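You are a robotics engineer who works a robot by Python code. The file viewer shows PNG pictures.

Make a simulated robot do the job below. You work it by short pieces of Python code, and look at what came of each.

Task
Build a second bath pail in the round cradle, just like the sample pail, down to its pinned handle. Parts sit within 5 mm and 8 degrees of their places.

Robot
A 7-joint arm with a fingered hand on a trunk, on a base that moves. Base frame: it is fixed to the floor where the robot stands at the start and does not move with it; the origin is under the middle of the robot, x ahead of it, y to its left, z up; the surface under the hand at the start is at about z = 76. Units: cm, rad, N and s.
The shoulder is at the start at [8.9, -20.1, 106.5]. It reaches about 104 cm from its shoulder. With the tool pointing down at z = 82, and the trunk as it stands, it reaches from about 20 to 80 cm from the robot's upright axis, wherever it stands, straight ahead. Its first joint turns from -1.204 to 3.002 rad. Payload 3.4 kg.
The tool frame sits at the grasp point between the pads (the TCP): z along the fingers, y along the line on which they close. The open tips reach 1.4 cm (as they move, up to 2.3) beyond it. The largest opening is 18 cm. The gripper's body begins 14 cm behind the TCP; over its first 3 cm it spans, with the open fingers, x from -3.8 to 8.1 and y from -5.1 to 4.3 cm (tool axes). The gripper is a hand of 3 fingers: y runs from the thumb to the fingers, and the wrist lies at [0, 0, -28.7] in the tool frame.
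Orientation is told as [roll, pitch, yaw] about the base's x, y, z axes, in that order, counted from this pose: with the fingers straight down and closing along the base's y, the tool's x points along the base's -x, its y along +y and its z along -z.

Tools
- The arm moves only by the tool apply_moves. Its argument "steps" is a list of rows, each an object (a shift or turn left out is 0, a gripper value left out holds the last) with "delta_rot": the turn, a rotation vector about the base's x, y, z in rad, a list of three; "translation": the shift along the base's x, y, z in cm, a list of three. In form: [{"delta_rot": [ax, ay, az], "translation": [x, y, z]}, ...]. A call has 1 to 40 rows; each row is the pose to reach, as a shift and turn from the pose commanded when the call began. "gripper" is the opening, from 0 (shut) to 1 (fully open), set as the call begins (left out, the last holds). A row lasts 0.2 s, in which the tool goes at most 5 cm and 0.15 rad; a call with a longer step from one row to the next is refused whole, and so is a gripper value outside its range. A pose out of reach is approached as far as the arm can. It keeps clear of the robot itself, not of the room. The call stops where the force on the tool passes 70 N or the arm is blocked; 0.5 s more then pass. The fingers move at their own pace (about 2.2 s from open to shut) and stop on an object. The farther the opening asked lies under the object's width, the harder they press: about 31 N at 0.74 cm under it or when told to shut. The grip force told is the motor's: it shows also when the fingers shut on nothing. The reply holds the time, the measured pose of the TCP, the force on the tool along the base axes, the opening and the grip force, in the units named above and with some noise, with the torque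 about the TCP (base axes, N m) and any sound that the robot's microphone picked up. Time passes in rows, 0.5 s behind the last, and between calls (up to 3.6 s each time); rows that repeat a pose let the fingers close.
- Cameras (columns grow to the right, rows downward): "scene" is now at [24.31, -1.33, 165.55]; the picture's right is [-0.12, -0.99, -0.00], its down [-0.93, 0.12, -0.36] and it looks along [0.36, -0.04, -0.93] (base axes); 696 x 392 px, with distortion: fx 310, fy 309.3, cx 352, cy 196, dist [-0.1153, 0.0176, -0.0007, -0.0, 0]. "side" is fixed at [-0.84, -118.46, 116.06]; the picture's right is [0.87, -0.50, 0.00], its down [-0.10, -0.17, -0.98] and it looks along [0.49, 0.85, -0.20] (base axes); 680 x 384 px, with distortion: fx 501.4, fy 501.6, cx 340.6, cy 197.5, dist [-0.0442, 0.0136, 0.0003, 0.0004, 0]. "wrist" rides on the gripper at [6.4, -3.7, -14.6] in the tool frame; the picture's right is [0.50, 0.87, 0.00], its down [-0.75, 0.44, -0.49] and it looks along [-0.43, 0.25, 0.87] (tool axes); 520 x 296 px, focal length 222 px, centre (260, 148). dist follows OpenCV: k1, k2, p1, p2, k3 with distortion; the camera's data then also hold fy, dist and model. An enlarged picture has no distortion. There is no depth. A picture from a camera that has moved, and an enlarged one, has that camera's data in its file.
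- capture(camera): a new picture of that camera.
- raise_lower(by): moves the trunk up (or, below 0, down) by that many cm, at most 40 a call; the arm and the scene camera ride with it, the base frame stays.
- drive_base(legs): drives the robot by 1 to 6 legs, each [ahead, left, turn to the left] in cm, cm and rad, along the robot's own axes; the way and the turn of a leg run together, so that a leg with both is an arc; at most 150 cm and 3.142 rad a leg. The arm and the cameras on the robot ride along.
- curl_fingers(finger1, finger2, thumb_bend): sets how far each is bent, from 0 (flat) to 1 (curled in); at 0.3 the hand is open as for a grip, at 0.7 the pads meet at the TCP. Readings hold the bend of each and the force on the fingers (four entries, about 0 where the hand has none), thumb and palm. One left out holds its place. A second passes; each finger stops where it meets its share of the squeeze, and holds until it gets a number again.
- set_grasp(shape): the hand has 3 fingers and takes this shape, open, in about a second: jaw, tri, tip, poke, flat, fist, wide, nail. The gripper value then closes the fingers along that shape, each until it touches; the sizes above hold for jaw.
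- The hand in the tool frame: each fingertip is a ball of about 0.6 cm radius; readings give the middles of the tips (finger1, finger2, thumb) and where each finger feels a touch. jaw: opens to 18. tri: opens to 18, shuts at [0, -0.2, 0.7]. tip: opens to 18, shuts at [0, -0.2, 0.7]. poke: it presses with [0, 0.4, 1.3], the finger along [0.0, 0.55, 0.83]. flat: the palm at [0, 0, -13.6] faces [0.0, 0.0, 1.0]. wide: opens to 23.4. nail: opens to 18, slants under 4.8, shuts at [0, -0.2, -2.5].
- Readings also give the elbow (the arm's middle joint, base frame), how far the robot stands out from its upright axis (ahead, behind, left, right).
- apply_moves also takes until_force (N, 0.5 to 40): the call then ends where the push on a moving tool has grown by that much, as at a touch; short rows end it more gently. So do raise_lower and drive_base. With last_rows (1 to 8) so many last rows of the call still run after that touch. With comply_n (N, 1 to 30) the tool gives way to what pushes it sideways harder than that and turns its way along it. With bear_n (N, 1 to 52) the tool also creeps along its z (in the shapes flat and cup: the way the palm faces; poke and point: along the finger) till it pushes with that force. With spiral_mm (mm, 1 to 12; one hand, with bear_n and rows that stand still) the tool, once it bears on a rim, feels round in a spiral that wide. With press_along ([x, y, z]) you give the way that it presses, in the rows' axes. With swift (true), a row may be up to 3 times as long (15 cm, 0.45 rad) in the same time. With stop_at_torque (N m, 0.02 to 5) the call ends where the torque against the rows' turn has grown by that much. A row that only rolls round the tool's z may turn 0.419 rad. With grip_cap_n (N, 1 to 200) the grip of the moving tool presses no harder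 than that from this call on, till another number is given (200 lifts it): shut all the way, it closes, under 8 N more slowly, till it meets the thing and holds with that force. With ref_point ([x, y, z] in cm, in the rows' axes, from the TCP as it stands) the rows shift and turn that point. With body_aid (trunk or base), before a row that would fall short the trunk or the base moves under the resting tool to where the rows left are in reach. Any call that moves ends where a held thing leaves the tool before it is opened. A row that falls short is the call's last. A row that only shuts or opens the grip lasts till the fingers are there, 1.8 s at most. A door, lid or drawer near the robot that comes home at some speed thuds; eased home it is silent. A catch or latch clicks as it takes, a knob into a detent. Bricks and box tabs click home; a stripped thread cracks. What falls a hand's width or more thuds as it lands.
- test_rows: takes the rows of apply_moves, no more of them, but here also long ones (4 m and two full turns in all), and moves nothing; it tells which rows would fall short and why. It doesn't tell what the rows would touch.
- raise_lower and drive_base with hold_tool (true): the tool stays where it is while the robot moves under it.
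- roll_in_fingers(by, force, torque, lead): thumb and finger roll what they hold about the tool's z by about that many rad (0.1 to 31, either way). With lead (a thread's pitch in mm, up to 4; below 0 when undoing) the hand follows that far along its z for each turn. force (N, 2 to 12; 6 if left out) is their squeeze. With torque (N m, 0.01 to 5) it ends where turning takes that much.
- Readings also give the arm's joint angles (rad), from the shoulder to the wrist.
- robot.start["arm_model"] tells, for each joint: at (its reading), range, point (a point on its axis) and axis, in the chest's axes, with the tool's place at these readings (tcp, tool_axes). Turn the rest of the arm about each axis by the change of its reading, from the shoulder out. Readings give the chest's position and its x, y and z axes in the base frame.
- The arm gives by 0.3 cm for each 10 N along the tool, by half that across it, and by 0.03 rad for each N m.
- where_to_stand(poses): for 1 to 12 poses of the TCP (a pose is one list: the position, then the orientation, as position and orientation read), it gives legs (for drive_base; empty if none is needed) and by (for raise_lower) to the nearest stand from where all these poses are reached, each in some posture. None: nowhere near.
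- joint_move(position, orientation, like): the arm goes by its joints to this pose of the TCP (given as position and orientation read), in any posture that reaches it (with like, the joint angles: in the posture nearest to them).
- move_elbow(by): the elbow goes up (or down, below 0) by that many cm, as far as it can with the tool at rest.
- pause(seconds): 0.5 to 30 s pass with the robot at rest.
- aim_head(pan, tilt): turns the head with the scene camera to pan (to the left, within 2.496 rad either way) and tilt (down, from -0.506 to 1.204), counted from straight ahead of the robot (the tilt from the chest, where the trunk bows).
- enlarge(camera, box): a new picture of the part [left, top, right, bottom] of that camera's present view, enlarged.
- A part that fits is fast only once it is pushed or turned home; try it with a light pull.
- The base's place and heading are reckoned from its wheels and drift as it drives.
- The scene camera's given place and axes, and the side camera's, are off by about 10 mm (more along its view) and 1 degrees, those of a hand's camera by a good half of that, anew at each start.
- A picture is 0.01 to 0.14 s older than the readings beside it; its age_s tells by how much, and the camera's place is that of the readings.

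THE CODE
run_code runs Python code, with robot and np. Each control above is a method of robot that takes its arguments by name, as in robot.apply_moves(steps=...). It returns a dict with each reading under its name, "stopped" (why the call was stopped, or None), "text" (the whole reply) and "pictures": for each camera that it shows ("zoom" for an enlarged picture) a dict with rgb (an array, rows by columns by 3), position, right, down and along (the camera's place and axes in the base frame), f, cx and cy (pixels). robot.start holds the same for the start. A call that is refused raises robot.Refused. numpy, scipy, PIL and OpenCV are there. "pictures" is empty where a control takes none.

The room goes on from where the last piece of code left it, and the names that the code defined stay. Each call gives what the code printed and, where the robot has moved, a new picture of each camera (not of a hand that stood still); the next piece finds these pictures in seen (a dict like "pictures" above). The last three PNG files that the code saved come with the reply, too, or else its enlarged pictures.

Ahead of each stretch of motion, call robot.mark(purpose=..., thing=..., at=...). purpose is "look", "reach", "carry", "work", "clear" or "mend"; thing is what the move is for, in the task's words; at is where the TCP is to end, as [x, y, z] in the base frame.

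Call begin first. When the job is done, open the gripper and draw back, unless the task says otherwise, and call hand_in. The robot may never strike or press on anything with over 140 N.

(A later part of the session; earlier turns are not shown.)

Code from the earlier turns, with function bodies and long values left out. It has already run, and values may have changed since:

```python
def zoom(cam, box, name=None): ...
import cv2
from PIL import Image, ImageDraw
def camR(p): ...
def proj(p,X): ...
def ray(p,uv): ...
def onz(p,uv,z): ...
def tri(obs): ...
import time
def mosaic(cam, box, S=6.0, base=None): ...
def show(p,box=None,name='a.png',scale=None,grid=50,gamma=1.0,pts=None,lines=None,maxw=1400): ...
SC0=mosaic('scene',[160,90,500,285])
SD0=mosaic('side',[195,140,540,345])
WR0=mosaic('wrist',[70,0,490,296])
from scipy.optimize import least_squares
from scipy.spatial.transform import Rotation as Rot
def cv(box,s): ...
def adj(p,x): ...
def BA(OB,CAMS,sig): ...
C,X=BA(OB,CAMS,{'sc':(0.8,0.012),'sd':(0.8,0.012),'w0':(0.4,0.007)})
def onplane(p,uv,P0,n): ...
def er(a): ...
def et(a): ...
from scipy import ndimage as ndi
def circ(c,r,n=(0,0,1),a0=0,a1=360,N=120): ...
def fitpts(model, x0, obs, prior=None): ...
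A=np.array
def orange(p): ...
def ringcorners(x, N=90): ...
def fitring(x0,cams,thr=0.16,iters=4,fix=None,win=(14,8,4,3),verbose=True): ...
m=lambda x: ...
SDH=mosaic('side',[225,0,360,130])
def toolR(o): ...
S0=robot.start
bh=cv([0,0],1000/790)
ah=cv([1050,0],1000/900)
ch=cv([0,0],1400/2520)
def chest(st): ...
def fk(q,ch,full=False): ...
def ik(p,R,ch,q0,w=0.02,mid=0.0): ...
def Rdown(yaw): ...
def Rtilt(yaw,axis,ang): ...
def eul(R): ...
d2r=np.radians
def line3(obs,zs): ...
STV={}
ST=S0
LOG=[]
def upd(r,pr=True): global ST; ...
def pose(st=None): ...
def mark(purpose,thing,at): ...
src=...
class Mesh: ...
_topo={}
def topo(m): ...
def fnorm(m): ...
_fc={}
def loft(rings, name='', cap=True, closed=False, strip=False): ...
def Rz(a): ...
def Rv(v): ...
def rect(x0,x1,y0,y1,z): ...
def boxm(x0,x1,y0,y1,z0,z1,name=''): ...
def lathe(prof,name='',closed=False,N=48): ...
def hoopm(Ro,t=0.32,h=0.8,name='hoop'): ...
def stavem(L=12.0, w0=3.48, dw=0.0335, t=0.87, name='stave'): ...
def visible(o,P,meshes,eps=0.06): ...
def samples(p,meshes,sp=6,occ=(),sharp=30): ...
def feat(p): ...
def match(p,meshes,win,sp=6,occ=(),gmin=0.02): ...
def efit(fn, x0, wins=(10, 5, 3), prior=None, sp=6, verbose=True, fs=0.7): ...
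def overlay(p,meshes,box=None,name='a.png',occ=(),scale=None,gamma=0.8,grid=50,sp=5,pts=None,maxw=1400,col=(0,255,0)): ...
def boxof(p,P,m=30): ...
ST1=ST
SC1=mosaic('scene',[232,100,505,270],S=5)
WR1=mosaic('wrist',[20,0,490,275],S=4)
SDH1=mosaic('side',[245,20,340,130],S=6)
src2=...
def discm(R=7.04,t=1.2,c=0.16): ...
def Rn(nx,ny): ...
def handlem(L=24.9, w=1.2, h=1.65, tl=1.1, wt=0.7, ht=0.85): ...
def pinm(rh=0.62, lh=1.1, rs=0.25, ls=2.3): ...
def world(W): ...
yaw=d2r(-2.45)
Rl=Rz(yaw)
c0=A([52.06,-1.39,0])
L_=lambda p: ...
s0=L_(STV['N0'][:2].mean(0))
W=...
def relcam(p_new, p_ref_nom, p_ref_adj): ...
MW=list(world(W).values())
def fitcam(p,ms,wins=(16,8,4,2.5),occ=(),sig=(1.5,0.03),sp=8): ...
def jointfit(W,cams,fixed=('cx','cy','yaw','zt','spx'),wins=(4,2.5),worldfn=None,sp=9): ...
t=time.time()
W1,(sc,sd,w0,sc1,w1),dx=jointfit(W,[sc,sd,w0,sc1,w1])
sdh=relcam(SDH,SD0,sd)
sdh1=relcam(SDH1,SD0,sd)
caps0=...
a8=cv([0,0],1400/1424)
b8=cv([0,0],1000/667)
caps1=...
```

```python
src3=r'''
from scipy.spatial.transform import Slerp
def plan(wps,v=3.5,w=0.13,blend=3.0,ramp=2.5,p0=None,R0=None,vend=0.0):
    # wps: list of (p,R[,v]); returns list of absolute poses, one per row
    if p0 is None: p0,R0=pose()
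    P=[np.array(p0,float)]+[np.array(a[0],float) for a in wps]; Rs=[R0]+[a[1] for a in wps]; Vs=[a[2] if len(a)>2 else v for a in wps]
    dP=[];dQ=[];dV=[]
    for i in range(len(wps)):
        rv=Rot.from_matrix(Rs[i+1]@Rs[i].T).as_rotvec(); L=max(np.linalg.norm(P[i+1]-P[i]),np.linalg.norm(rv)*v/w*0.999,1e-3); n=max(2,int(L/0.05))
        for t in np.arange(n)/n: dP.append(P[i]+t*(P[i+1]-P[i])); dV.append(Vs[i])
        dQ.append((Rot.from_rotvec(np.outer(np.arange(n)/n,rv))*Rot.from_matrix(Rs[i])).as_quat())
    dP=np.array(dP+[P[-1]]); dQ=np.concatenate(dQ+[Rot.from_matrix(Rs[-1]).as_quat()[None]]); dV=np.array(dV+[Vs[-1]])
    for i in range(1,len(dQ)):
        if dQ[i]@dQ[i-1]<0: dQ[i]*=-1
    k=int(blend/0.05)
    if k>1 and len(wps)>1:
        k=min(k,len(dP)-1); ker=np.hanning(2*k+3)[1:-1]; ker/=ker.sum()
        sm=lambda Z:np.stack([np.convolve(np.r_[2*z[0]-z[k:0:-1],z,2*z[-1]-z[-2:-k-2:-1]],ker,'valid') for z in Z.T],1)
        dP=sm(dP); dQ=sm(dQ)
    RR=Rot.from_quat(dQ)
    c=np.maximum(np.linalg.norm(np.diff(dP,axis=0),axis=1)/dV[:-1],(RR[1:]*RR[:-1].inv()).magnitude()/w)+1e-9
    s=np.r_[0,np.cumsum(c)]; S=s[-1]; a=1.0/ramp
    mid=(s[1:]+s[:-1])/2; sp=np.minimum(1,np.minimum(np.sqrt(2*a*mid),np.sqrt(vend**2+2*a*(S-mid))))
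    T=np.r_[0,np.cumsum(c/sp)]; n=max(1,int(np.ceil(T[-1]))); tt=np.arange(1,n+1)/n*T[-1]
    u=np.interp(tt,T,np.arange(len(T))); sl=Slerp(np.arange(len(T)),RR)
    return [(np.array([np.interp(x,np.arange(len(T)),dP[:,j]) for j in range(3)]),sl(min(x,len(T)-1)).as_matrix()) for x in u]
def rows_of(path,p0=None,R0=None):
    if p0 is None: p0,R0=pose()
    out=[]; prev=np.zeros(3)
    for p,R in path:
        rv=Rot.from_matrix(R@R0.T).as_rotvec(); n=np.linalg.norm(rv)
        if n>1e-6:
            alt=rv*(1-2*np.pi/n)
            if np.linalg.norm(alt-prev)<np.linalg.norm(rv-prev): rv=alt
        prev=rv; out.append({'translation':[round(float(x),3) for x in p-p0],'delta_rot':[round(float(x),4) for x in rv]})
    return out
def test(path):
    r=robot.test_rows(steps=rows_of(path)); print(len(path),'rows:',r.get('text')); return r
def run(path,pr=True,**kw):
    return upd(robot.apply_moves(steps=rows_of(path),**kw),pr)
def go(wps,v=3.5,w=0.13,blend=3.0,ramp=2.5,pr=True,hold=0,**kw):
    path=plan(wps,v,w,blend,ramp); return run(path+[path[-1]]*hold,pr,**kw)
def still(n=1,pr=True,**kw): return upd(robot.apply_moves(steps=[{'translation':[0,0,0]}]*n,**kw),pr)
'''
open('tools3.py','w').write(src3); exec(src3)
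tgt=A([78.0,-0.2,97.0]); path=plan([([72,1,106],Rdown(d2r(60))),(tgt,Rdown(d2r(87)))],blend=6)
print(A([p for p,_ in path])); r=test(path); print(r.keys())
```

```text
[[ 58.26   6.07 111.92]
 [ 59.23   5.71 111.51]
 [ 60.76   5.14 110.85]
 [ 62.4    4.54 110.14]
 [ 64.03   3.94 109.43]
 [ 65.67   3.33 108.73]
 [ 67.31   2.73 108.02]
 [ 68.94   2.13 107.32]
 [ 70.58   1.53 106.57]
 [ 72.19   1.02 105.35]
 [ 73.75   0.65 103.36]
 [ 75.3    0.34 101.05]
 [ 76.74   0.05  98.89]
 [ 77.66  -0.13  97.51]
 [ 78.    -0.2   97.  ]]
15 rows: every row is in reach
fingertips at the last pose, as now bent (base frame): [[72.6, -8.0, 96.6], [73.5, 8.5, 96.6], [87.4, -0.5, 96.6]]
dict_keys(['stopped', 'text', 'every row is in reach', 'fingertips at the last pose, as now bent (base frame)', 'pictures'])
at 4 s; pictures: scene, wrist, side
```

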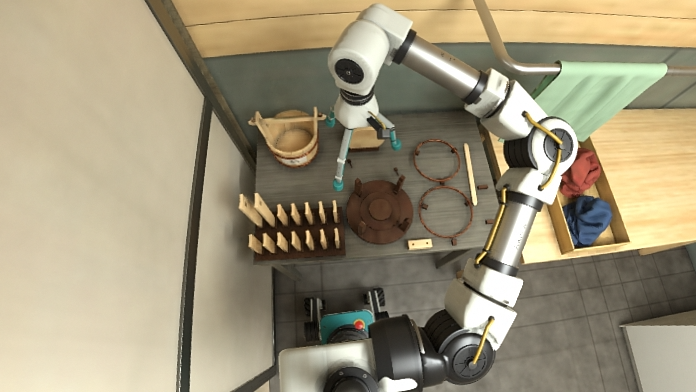

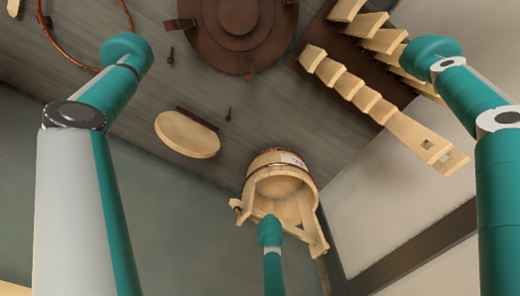

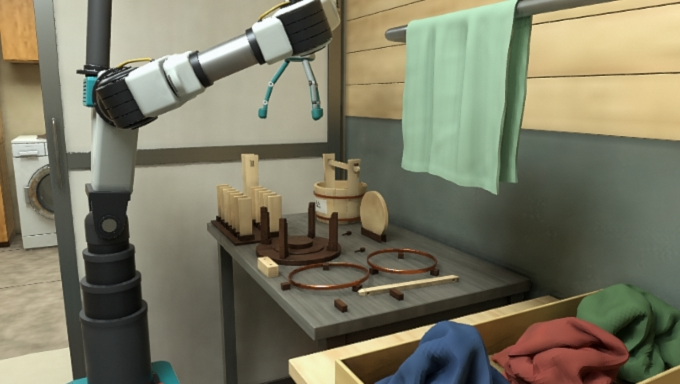

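```python
mark('reach','bottom disc of the pail',tgt)
r=run(path,gripper=0.27); ST2=ST
WR2=mosaic('wrist',[0,0,520,296],S=3); SDH2=mosaic('side',[320,40,433,250],S=6)
show(WR2,name='a.png',grid=100); show(SDH2,name='b.png')
```

```text
t 8.3 stop None 
 pos [77.85, -0.02, 97.39] ori [-0.004, 0.004, 1.514] F [-0.3, 0.4, -0.1] M [0.0, 0.01, -0.03] w 4.72 gf 0.1 
 tips [[2.72, 1.53, 0.83], [-2.64, 1.43, 0.83], [0.07, -3.1, 0.65]] ff [0.1, 0.0, 0.1, 0.0, 0.1, 0.0] 
 q [1.836, 0.454, -1.616, 0.974, -1.473, 1.676, 0.579] elbow [48.11, -20.34, 122.17]
 extra {"joints allow a turn about the tool's z of": [2.443, -3.491]}
a.png box [0, 0, 1560, 888] scale 0.897
b.png box [0, 0, 686, 1266] scale 0.790
at 8 s; pictures: scene, wrist, side, a.png, b.png
```

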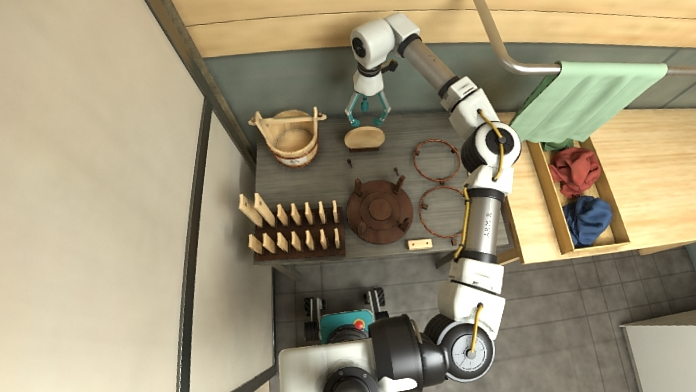

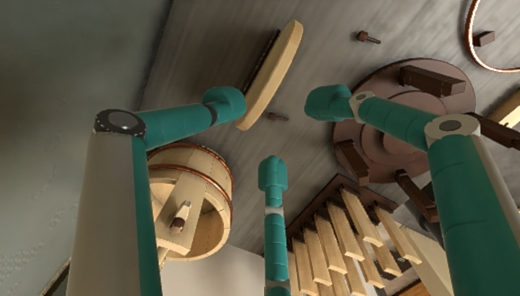

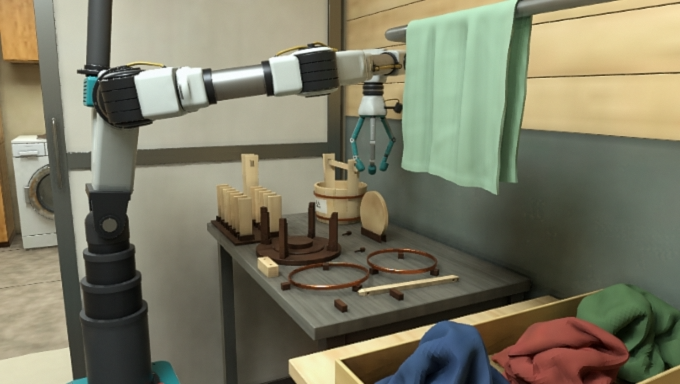

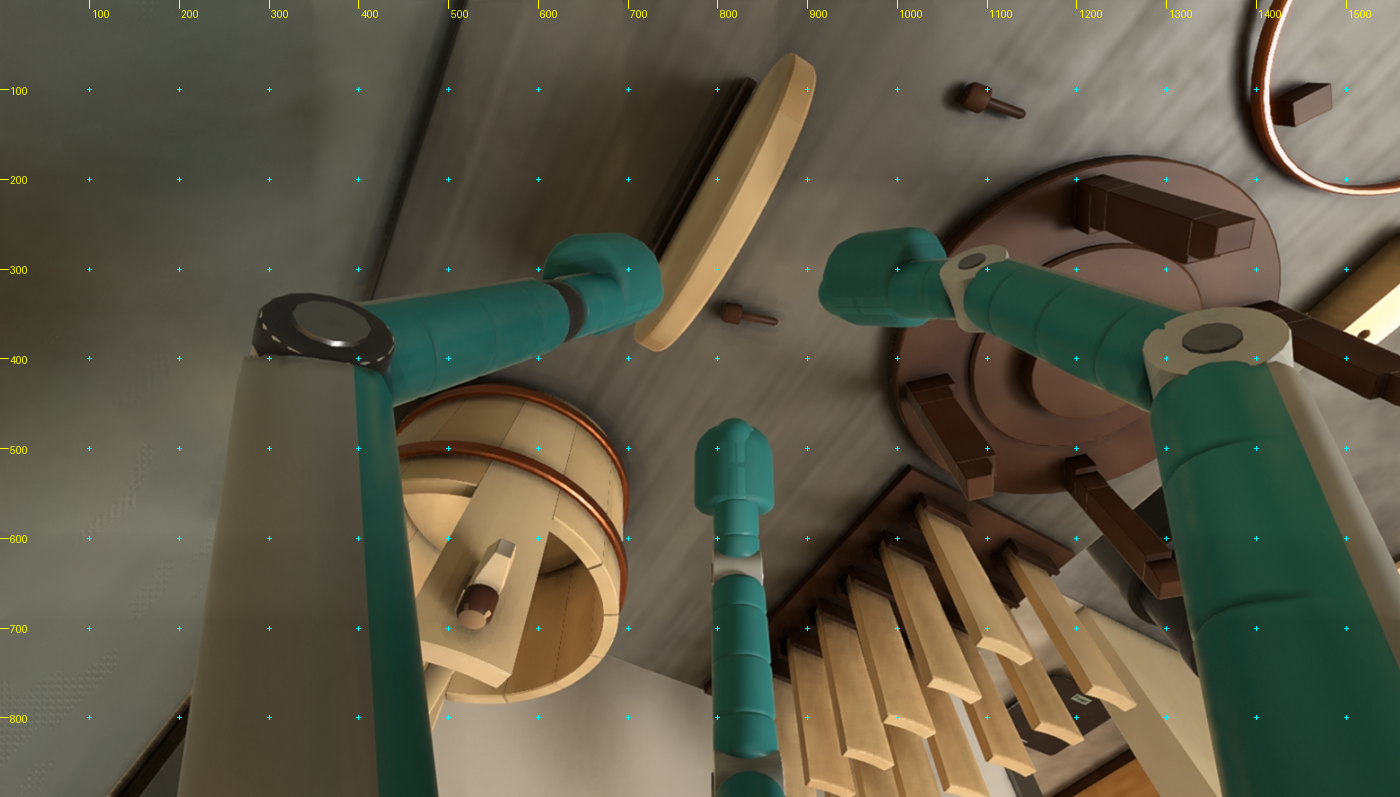

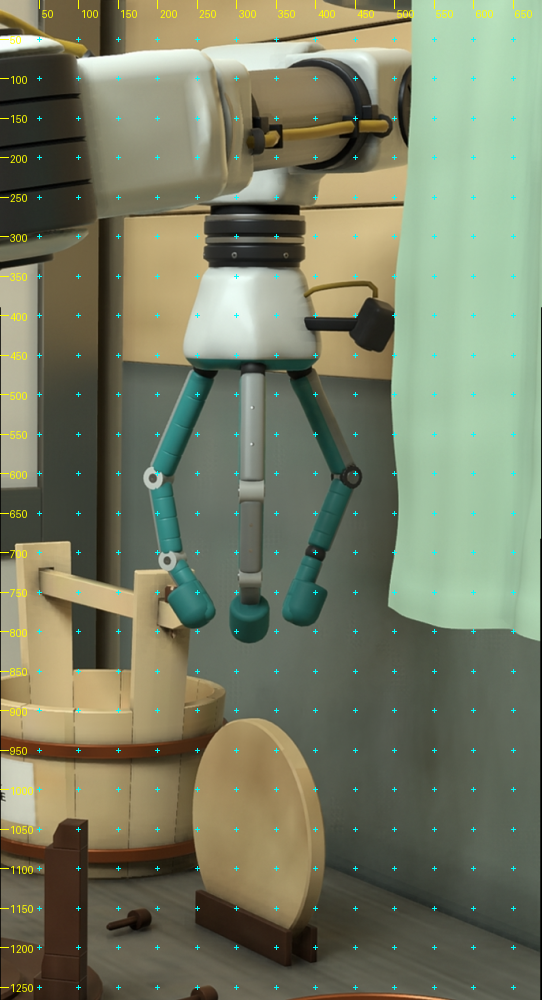

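```python
MW=list(world(W1).values())
def wcam(p,st,HE,TM=None):
    # wrist picture with the calibrated mount; in base frame
    P,R=pose(st); q={k:v for k,v in p.items()}; q['position']=P+R@HE[0]; Rc=(R@HE[1]).T; q['right'],q['down'],q['along']=Rc; return q
def tobase(p,T):
    s,R,t=T; q=dict(p); q['position']=s*R@A(p['position'])+t
    for k in('right','down','along'): q[k]=R@A(p[k])
    return q
def inv(T): s,R,t=T; return (1/s,R.T,-R.T@t/s)
T1=(1.0,np.eye(3),A([1.37,-0.86,-0.15]))
P1,R1=pose(ST1); w1b=tobase(w1,T1); HE=(R1.T@(w1b['position']-P1),R1.T@camR(w1b).T); print(HE)
w2=tobase(wcam(WR2,ST2,HE),inv(T1)); w2=fitcam(w2,MW,wins=(20,12,6,3,2))
overlay(w2,MW,name='a.png')
for nom,st,c in((WR0,S0,w0),(WR1,ST1,w1),(WR2,ST2,w2)):
    P,R=pose(st); print('given mount',R.T@(nom['position']-P),'given->fit',A(c['position'])-nom['position'],'tool',R.T@(A(c['position'])-nom['position']),np.degrees(Rot.from_matrix(camR(c).T@camR(nom)).as_rotvec()))
```

```text
(array([  5.27,  -4.41, -14.08]), array([[ 0.51, -0.75, -0.43],
       [ 0.86,  0.44,  0.26],
       [-0.  , -0.5 ,  0.87]]))
n [2049] med 0.38 in1px 0.86
cam [-0.03  0.01 -0.13] [0.14 0.13 0.02]
a.png box [0, 0, 1560, 888] scale 0.897
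given mount [  6.68  -3.58 -14.42] given->fit [-0.04 -0.01 -0.38] tool [ 0.04 -0.01  0.38] [ 0.18 -0.39  0.88]
given mount [  6.62  -3.52 -14.71] given->fit [-0.02 -0.02 -0.48] tool [ 0.02 -0.02  0.48] [ 0.23 -0.46  0.75]
given mount [  6.33  -3.35 -14.53] given->fit [-0.28  1.87 -0.43] tool [-1.85  0.38  0.42] [0.39 0.25 0.76]
at 8 s; pictures: a.png
```

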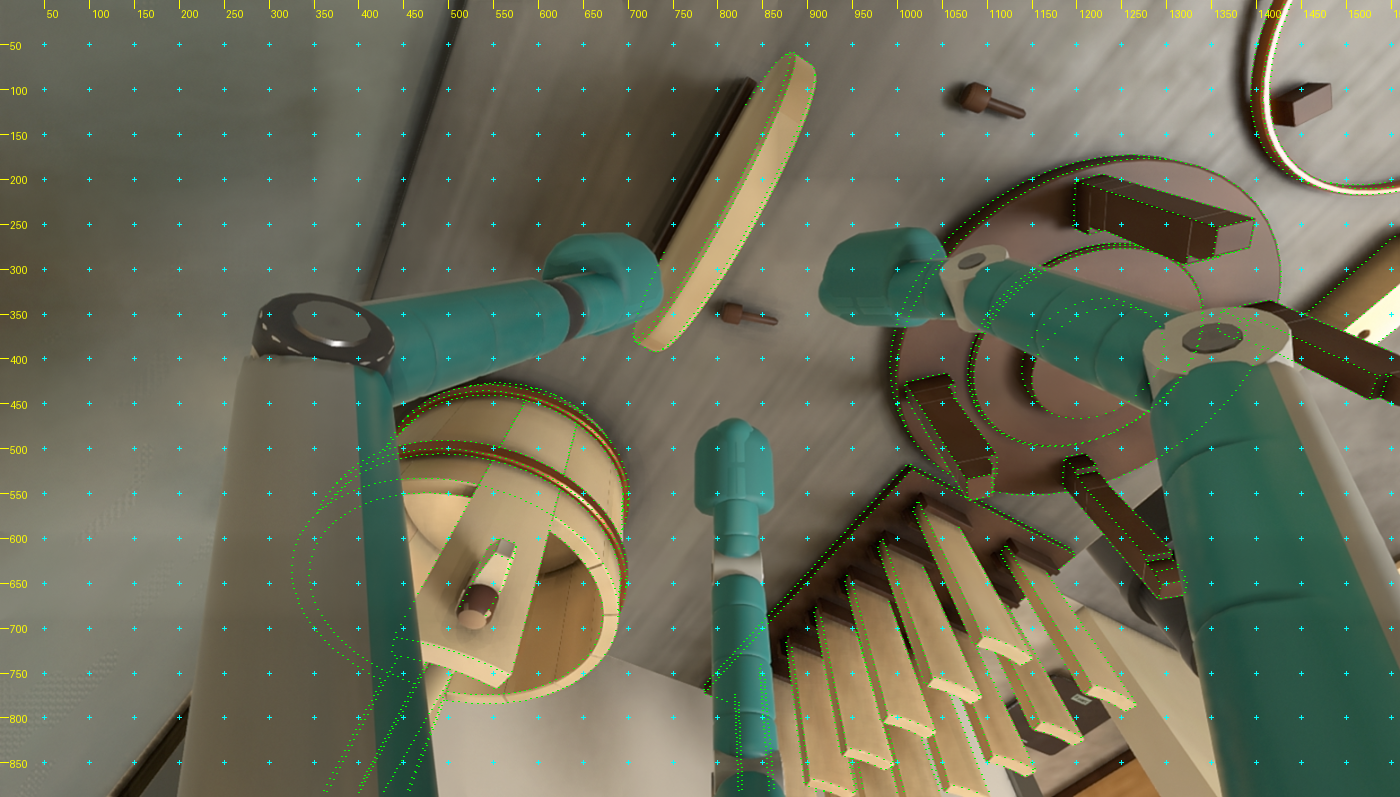

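```python
TB=A([1.39,-0.86,-0.10]); T1=(1.0,np.eye(3),TB)
WB=dict(W1)
for k in('cx','bx','spx','hsx','hlx','dx','hx'): WB[k]+=TB[0]
for k in('cy','by','spy','hsy','hly','dy','hy'): WB[k]+=TB[1]
for k in('zt','zb','zs','zp','zl','zu','zpt','zr','bz','sz','szU','szD','shz','hsz','hlz','dz','hz'): WB[k]+=TB[2]
M=world(WB)
sdB=tobase(sd,T1); scB=tobase(sc1,T1)
def SD(p): return relcam(p,SD0,sdB)
def SCN(p): return relcam(p,SC1,scB)
# hand-eye: mean of the two views
HEs=[]
for c,st in((w1,ST1),(w2,ST2)):
    P,R=pose(st); cb=tobase(c,T1); HEs.append((R.T@(cb['position']-P),R.T@camR(cb).T)); print(HEs[-1][0],np.degrees(Rot.from_matrix(HEs[-1][1]).as_rotvec()))
HE=((HEs[0][0]+HEs[1][0])/2,Rot.from_matrix([h[1] for h in HEs]).mean().as_matrix())
CAL=[(ST1,WR1,tobase(w1,T1)),(ST2,WR2,tobase(w2,T1))]
def truepose(c):
    R=camR(c).T@HE[1].T; return A(c['position'])-R@HE[0],R
def locate(S=2.5,ms=None,wins=(10,5,2.5,1.5),occ=(),keep=True):
    nom=mosaic('wrist',[0,0,520,296],S=S); c=wcam(nom,ST,HE); ms=ms or list(M.values()); feat(c)
    x=efit(lambda x:[(adj(c,x),ms,occ)],np.zeros(6),wins,prior=lambda x:np.r_[x[:3]/0.5,x[3:]/0.01],sp=6); c=adj(c,x)
    Pt,Rt=truepose(c); P,R=pose()
    print('true-reported',Pt-P,np.degrees(Rot.from_matrix(Rt@R.T).as_rotvec()))
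    if keep: CAL.append((ST,{k:v for k,v in nom.items() if k!='rgb'},{k:v for k,v in c.items() if k not in('rgb','_f','_bad')}))
    return c,Pt,Rt
Pt,Rt=truepose(CAL[1][2]); print(Pt-pose()[0])
YAW=WB['yaw']; ex=er(YAW); ey=et(YAW); ez=A([0,0,1.])
dc=A([WB['dx'],WB['dy'],WB['dz']]); print('disc',dc,'cradle',WB['cx'],WB['cy'],np.degrees(YAW))
tgt=dc-0.4*ex+ez*(7.05-1.2+0.75)-(Pt-pose()[0]); print(tgt)
mark('reach','bottom disc of the pail',tgt)
r=go([(tgt,Rdown(YAW+np.pi/2))],v=2.5)
```

```text
[  5.25  -4.41 -14.13] [-27.13 -15.35  57.87]
[  5.26  -4.4  -14.01] [-27.32 -15.4   57.84]
[-0.02  0.01 -0.05]
disc [78.44 -0.32 83.18] cradle 53.45 -2.25 -2.45
[78.06 -0.32 89.83]
t 10.2 stop None 
 pos [78.12, -0.26, 89.72] ori [-0.001, -0.004, 1.532] F [0.9, -0.2, -0.4] M [-0.01, -0.01, 0.03] w 4.72 gf 0.0 
 tips [[2.72, 1.53, 0.83], [-2.64, 1.43, 0.83], [0.07, -3.1, 0.65]] ff [0.0, 0.1, 0.1, 0.0, 0.0, 0.0] 
 q [1.728, 0.468, -1.646, 0.986, -1.496, 1.559, 0.557] elbow [48.08, -20.42, 119.04]
 extra {"joints allow a turn about the tool's z of": [2.443, -3.491]}
at 10 s; pictures: scene, wrist, side
```

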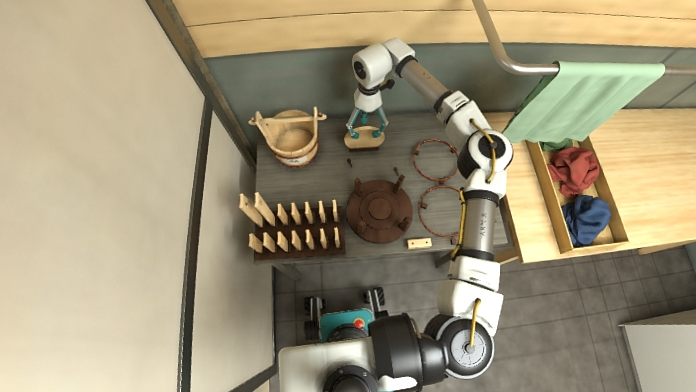

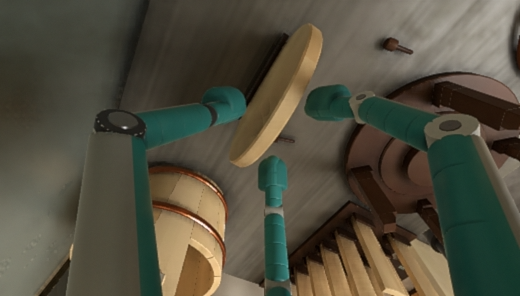

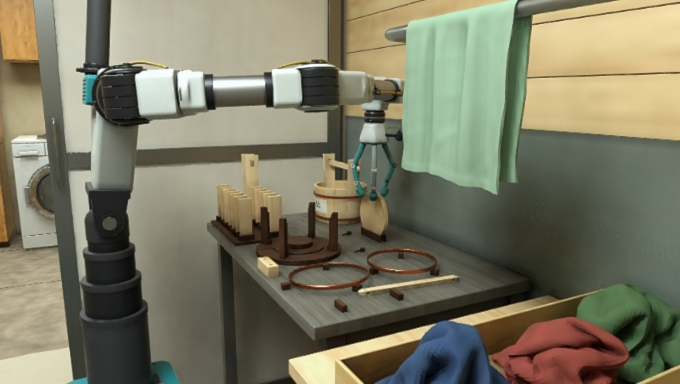

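```python
c,Pt,Rt=locate(); print('disc centre in tool',Rt.T@(dc-Pt))
r=still(1,gripper=0.0); print(r['text'])
z=SD(robot.enlarge(camera='side',box=[320,130,433,250])['pictures']['zoom'])
```

```text
n [1842] med 0.36 in1px 0.89
true-reported [-0.03 -0.01  0.14] [ 0.24  0.2  -0.06]
disc centre in tool [ 0.1  -0.36  6.68]
t 12.0 stop None 
 pos [78.13, -0.26, 89.67] ori [-0.001, -0.004, 1.532] F [0.2, -0.9, -0.9] M [0.03, 0.03, 0.0] w 1.17 gf 31.3 
 tips [[0.13, 0.33, 0.61], [-0.61, 0.4, 0.65], [0.02, -1.53, 0.72]] ff [19.8, 0.0, 0.0, 0.1, 17.5, 0.0] 
 q [1.728, 0.468, -1.646, 0.986, -1.496, 1.559, 0.557] elbow [48.23, -20.46, 118.9]
 extra {'mean force': [0.1, 0.05, 0.19], 'touch': [[-0.06, 0.27, 0.76], None, [-0.04, -1.06, 0.73]], "joints allow a turn about the tool's z of": [2.443, -3.491]}
clock: 12.0
position: [78.13, -0.26, 89.67]
orientation: [-0.001, -0.004, 1.532]
wrist_force: [0.2, -0.9, -0.9]
mean force: [0.1, 0.05, 0.19]
moment: [0.03, 0.03, 0.0]
grip_width: 1.17
finger_force: 31.3
shape: jaw
bend: [0.71, 0.7, 0.66]
finger forces: [19.8, 0.0, 0.0, 0.1, 17.5, 0.0]
fingertips: [[0.13, 0.33, 0.61], [-0.61, 0.4, 0.65], [0.02, -1.53, 0.72]]
touch: [[-0.06, 0.27, 0.76], -, [-0.04, -1.06, 0.73]]
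joint angles: [1.728, 0.468, -1.646, 0.986, -1.496, 1.559, 0.557]
elbow: [48.23, -20.46, 118.9]
joints allow a turn about the tool's z of: [2.443, -3.491]
trunk travel left (down, up): [-27.5, 26.7]
robot x, y, heading: [7.85, 13.77, 0.004]
stands out: [78.0, 27.5, 26.3, 42.3]
chest position: [11.06, 13.63, 116.97]
chest axes: [[0.9952, 0.0022, -0.0983], [-0.0018, 1.0, 0.0036], [0.0983, -0.0035, 0.9952]]
head pan, tilt: [-0.124, 1.196]
at 12 s; pictures: scene, wrist, side, 190_zoom.png, 191_zoom.png, 193_zoom.png
```

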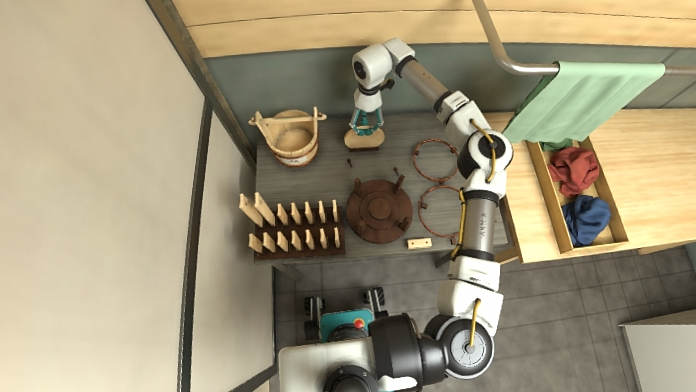

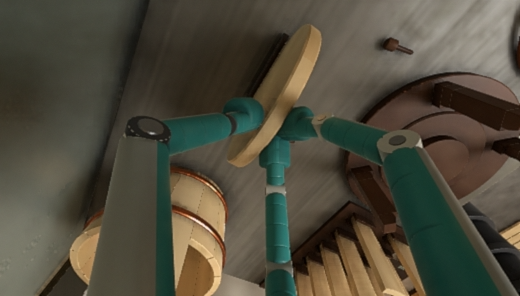

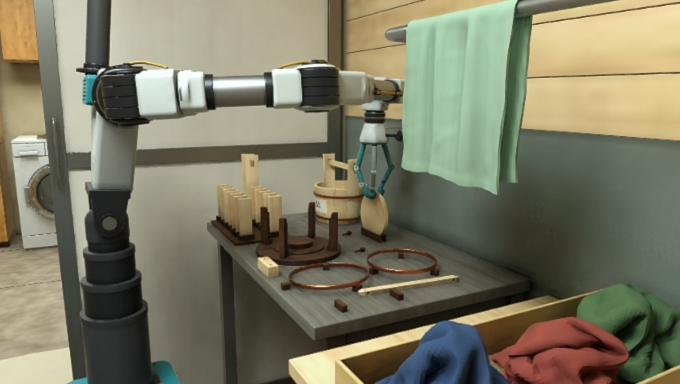

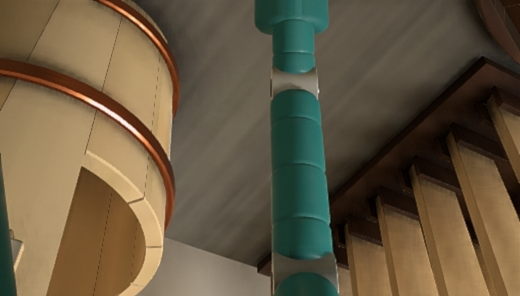

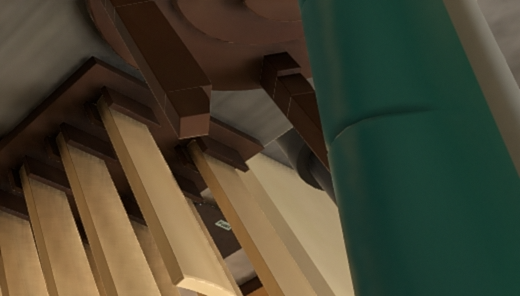

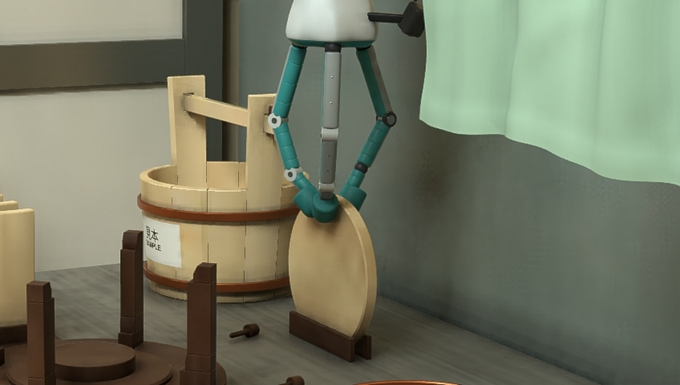

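```python
def zoomw(box): return wcam(robot.enlarge(camera='wrist',box=[float(b) for b in box])['pictures']['zoom'],ST,HE)
def tipsW(st=None):
    st=st or ST; P,R=pose(st); return P+A(st['fingertips'])@R.T
P,R=pose()
tp=np.r_[tipsW(),P+A([t for t in ST['touch'] if t is not None])@R.T]
zw=wcam(mosaic('wrist',[200,70,340,190],S=6),ST,HE); show(zw,name='a.png',pts=tp,gamma=0.7)
zs=SD(mosaic('side',[335,160,415,224],S=6)); show(zs,name='b.png',pts=tp,gamma=0.7)
zc=SCN(mosaic('scene',[335,95,400,160],S=6)); show(zc,name='c.png',pts=tp,gamma=0.7)
```

```text
a.png box [0, 0, 840, 720] scale 1.389
b.png box [0, 0, 681, 385] scale 2.056
c.png box [0, 0, 722, 404] scale 1.939
at 12 s; pictures: a.png, b.png, c.png
```

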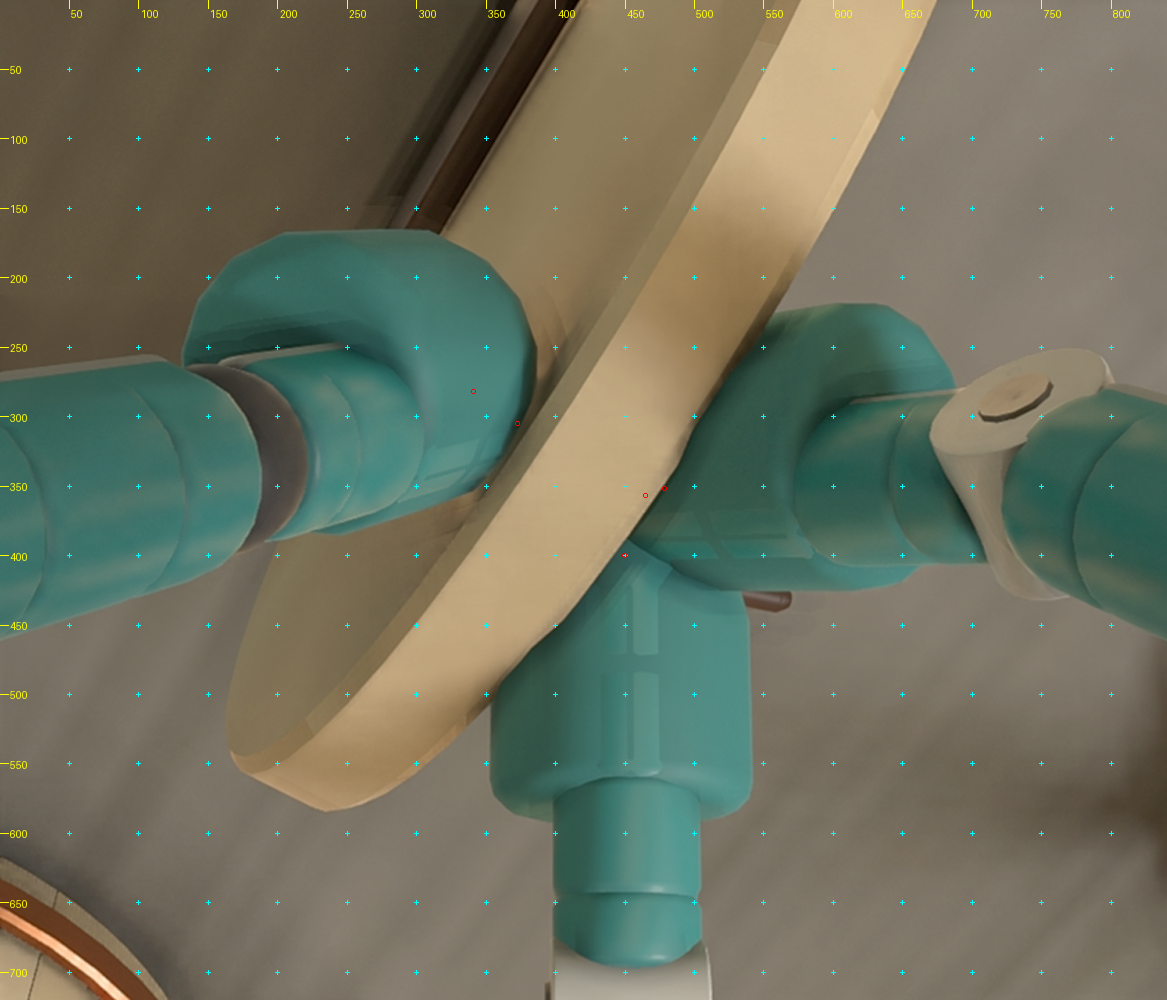

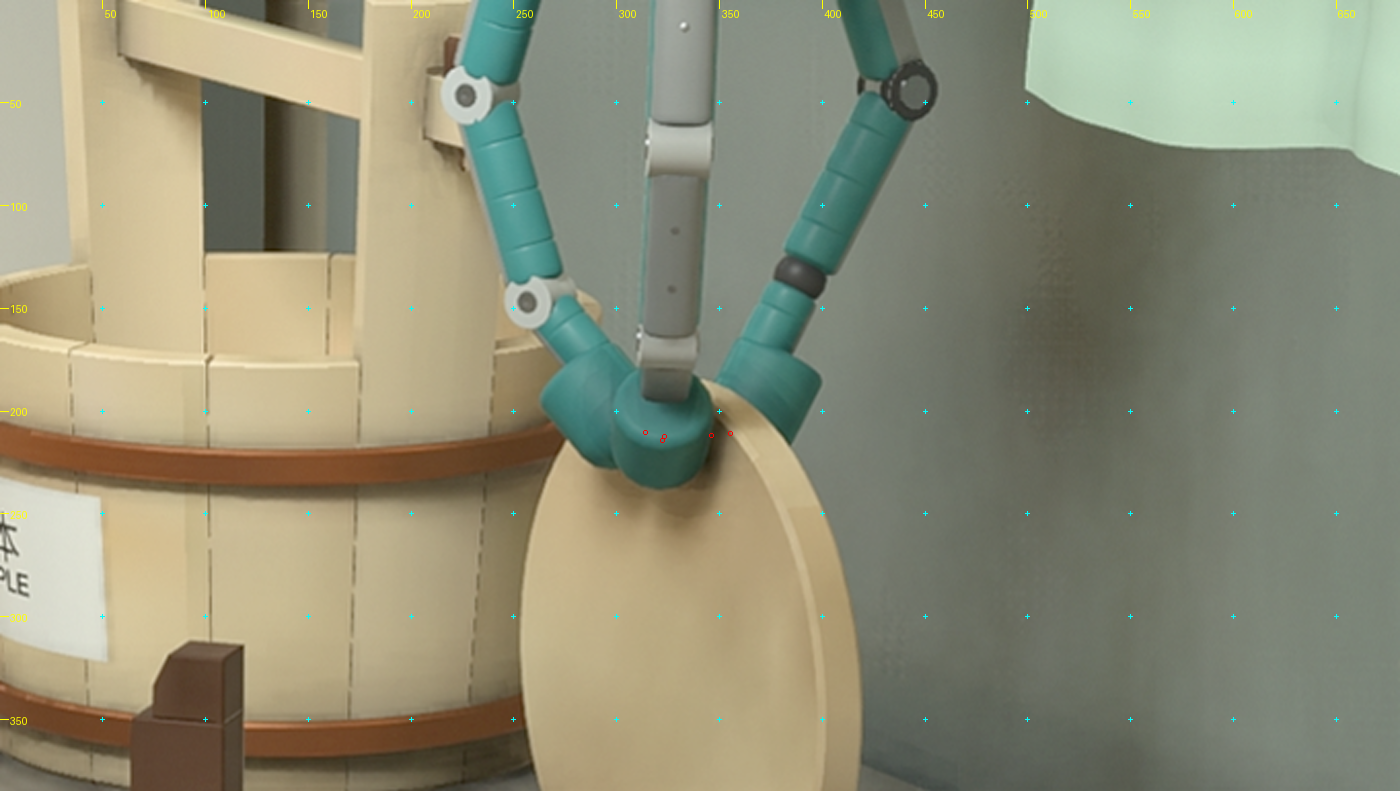

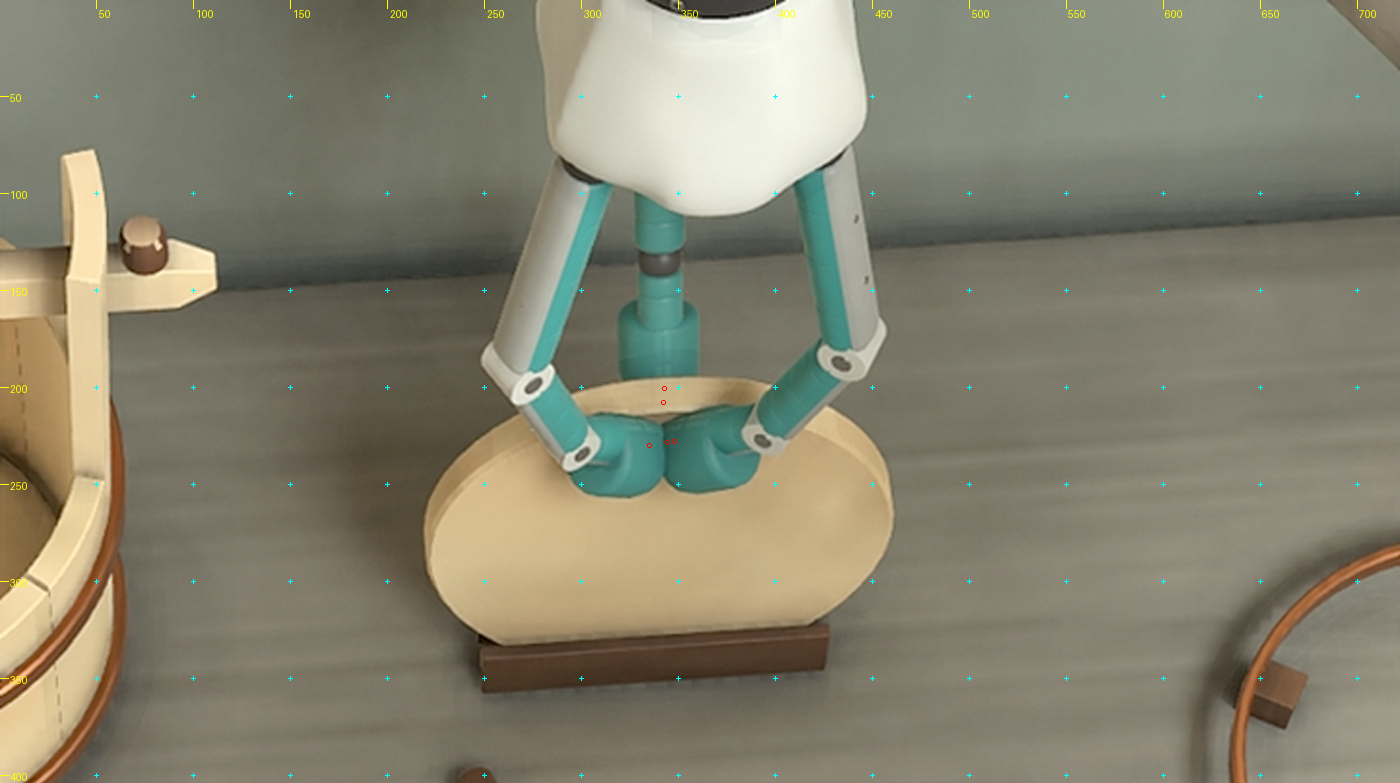

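```python
def others(*ex): return [m for k,m in M.items() if k not in ex]
def fitobj(mesh,R0,t0,cams,occ=(),wins=(10,5,2.5),sig=(0.5,0.08),sp=5,verbose=True):
    for p in cams: feat(p)
    def fn(x):
        ms=[mesh.moved(Rv(x[3:])@R0,t0+x[:3])]; return [(p,ms,occ) for p in cams]
    x=efit(fn,np.zeros(6),wins,prior=lambda x:np.r_[x[:3]/sig[0],x[3:]/sig[1]],sp=sp,verbose=verbose)
    return Rv(x[3:])@R0,t0+x[:3]
DISC=discm(WB['dR'],WB['dt'])
c,Pt,Rt=locate(ms=others('disc'))
Rd,td=fitobj(DISC,Rz(YAW)@Rv([0,np.pi/2,0]),dc,[c,zs,zc],occ=others('disc'))
n=Rt.T@Rd[:,2]; cen=Rt.T@(td-Pt); print('normal in tool',n,'centre in tool',cen,'world',td,Rd[:,2])
for t in ST['fingertips']+[t for t in ST['touch'] if t]: print(t,'dist from mid-plane %.2f'%((A(t)-cen)@n))
overlay(c,[DISC.moved(Rd,td)],boxof(c,DISC.moved(Rd,td).V),name='a.png')
```

```text
n [1513] med 0.40 in1px 0.88
true-reported [-0.03 -0.01  0.15] [ 0.23  0.21 -0.06]
n [269, 145, 130] med 0.28 in1px 0.96
normal in tool [ 0.01 -1.    0.02] centre in tool [ 0.04 -0.46  6.62] world [78.55 -0.28 83.2 ] [ 1.   -0.05 -0.02]
[0.13, 0.33, 0.61] dist from mid-plane -0.90
[-0.61, 0.4, 0.65] dist from mid-plane -0.98
[0.02, -1.53, 0.72] dist from mid-plane 0.96
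[-0.06, 0.27, 0.76] dist from mid-plane -0.84
[-0.04, -1.06, 0.73] dist from mid-plane 0.49
a.png box [537, 28, 833, 449] scale 2.375
at 12 s; pictures: a.png
```

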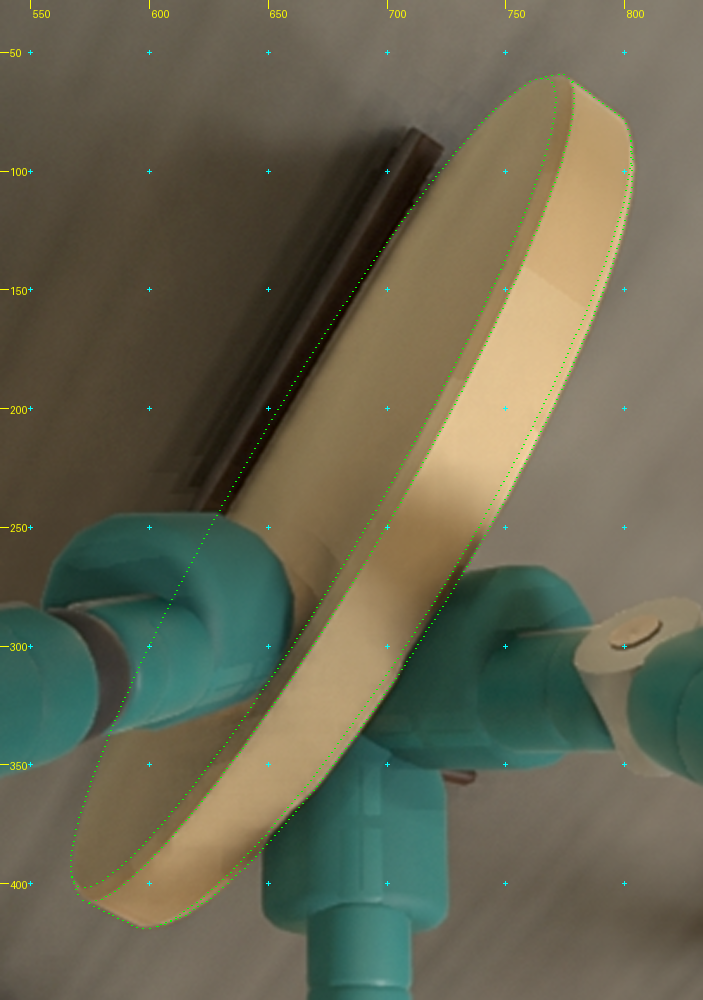

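```python
P,R=pose(); mark('carry','bottom disc of the pail',P+[-1.5,0,7])
r=go([(P+[0,0,3.5],R),(P+[-1.5,0,7],R)],v=2.0,blend=2,hold=2)
c,Pt,Rt=locate(ms=others('disc'))
Rd2,td2=fitobj(DISC,Rt@np.linalg.inv(toolR(LOG[-2]['orientation']))@Rd,Pt+Rt@cen,[c])
print('normal in tool',Rt.T@Rd2[:,2],'centre in tool',Rt.T@(td2-Pt))
overlay(c,[DISC.moved(Rd2,td2)],boxof(c,DISC.moved(Rd2,td2).V),name='a.png')
```

```text
t 13.9 stop None 
 pos [76.51, -0.32, 96.68] ori [-0.001, -0.004, 1.531] F [0.8, -0.6, -1.0] M [0.03, -0.01, 0.03] w 1.19 gf 30.8 
 tips [[-0.06, 0.63, 0.65], [-0.63, 0.5, 0.62], [-0.06, -1.35, 0.52]] ff [0.0, 0.0, 0.0, 0.1, 31.1, 0.0] 
 q [1.819, 0.494, -1.616, 1.044, -1.466, 1.66, 0.592] elbow [47.68, -21.53, 122.33]
 extra {'mean force': [-0.26, 0.04, -1.08], 'touch': [None, None, [-0.02, -0.96, 0.57]], "joints allow a turn about the tool's z of": [2.443, -3.491]}
n [1784] med 0.36 in1px 0.90
true-reported [0.01 0.01 0.09] [0.27 0.19 0.01]
n [188] med 0.93 in1px 0.51
normal in tool [ 0.07 -1.   -0.03] centre in tool [-0.11 -0.59  6.72]
a.png box [526, 38, 838, 447] scale 2.445
at 14 s; pictures: scene, wrist, side, a.png
```

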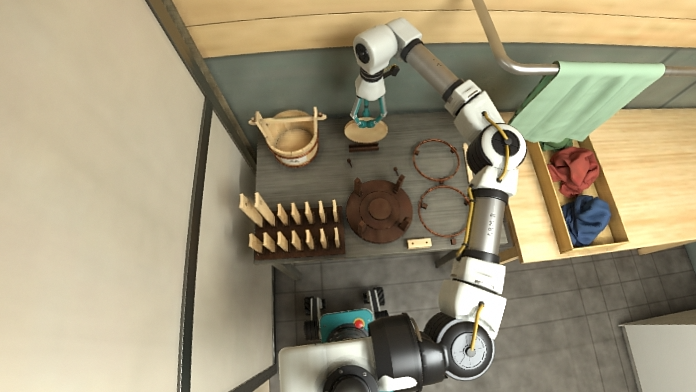

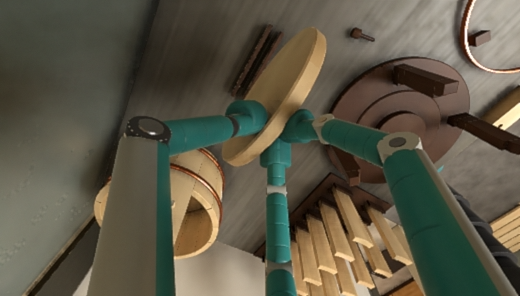

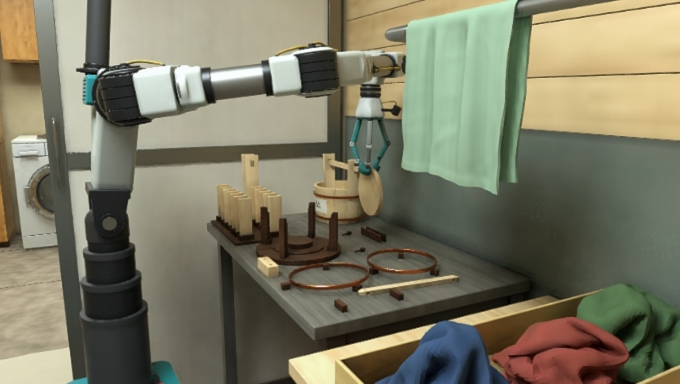

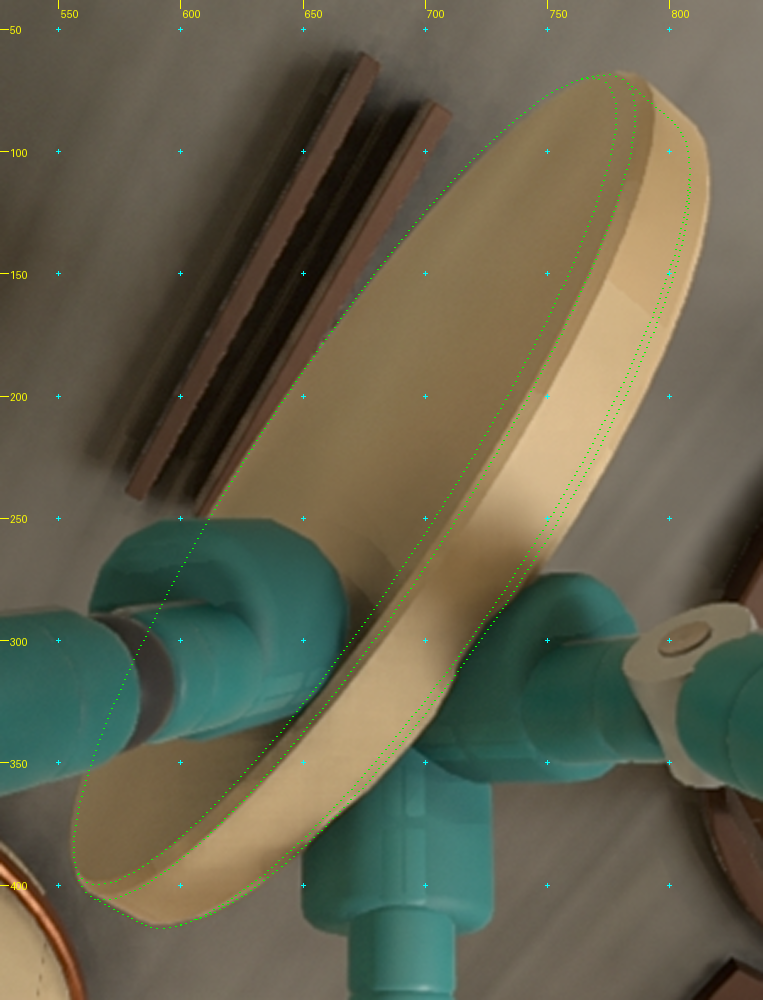

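```python
def zoomat(cam,Pw,m=10,S=6):
    base={'side':SD(robot.start['pictures']['side']),'scene':SCN(seen['scene']),'wrist':wcam(robot.start['pictures']['wrist'],ST,HE)}[cam]
    b=boxof(base,Pw,m); W_,H_={'scene':(696,392),'side':(680,384),'wrist':(520,296)}[cam]
    b=[max(0,b[0]),max(0,b[1]),min(W_,b[2]),min(H_,b[3])]
    p=mosaic(cam,b,S=S); return {'side':SD,'scene':SCN,'wrist':lambda q:wcam(q,ST,HE)}[cam](p)
zs=zoomat('side',DISC.moved(Rd2,td2).V,5); zc=zoomat('scene',DISC.moved(Rd2,td2).V,5)
Rd2,td2=fitobj(DISC,Rd2,td2,[c,zs,zc],wins=(16,10,6,3,2))
n=Rt.T@Rd2[:,2]; cen=Rt.T@(td2-Pt); print('normal in tool',n,'centre in tool',cen)
for t in ST['fingertips']: print(t,'dist from mid-plane %.2f'%((A(t)-cen)@n),'radial %.2f'%np.linalg.norm(np.cross(A(t)-cen,n)))
overlay(c,[DISC.moved(Rd2,td2)],boxof(c,DISC.moved(Rd2,td2).V),name='a.png'); overlay(zs,[DISC.moved(Rd2,td2)],name='b.png')
CC=A([WB['cx'],WB['cy'],0.])
def Rhand(yaw,pitch):   # pitch: fingers swing towards the tool's +y side going down (thumb up)
    return Rdown(yaw)@Rv([pitch,0,0])
print(Rhand(YAW+np.pi,d2r(79)))
```

```text
n [279, 229, 172] med 0.27 in1px 0.93
normal in tool [ 0.1  -0.99 -0.03] centre in tool [ 0.03 -0.6   6.51]
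[-0.06, 0.63, 0.65] dist from mid-plane -1.03 radial 5.90
[-0.63, 0.5, 0.62] dist from mid-plane -0.95 radial 5.95
[-0.06, -1.35, 0.52] dist from mid-plane 0.95 radial 5.97
a.png box [524, 37, 846, 447] scale 2.439
b.png box [0, 0, 681, 385] scale 2.056
[[ 1.   -0.01  0.04]
 [-0.04 -0.19  0.98]
 [ 0.   -0.98 -0.19]]
at 14 s; pictures: a.png, b.png
```

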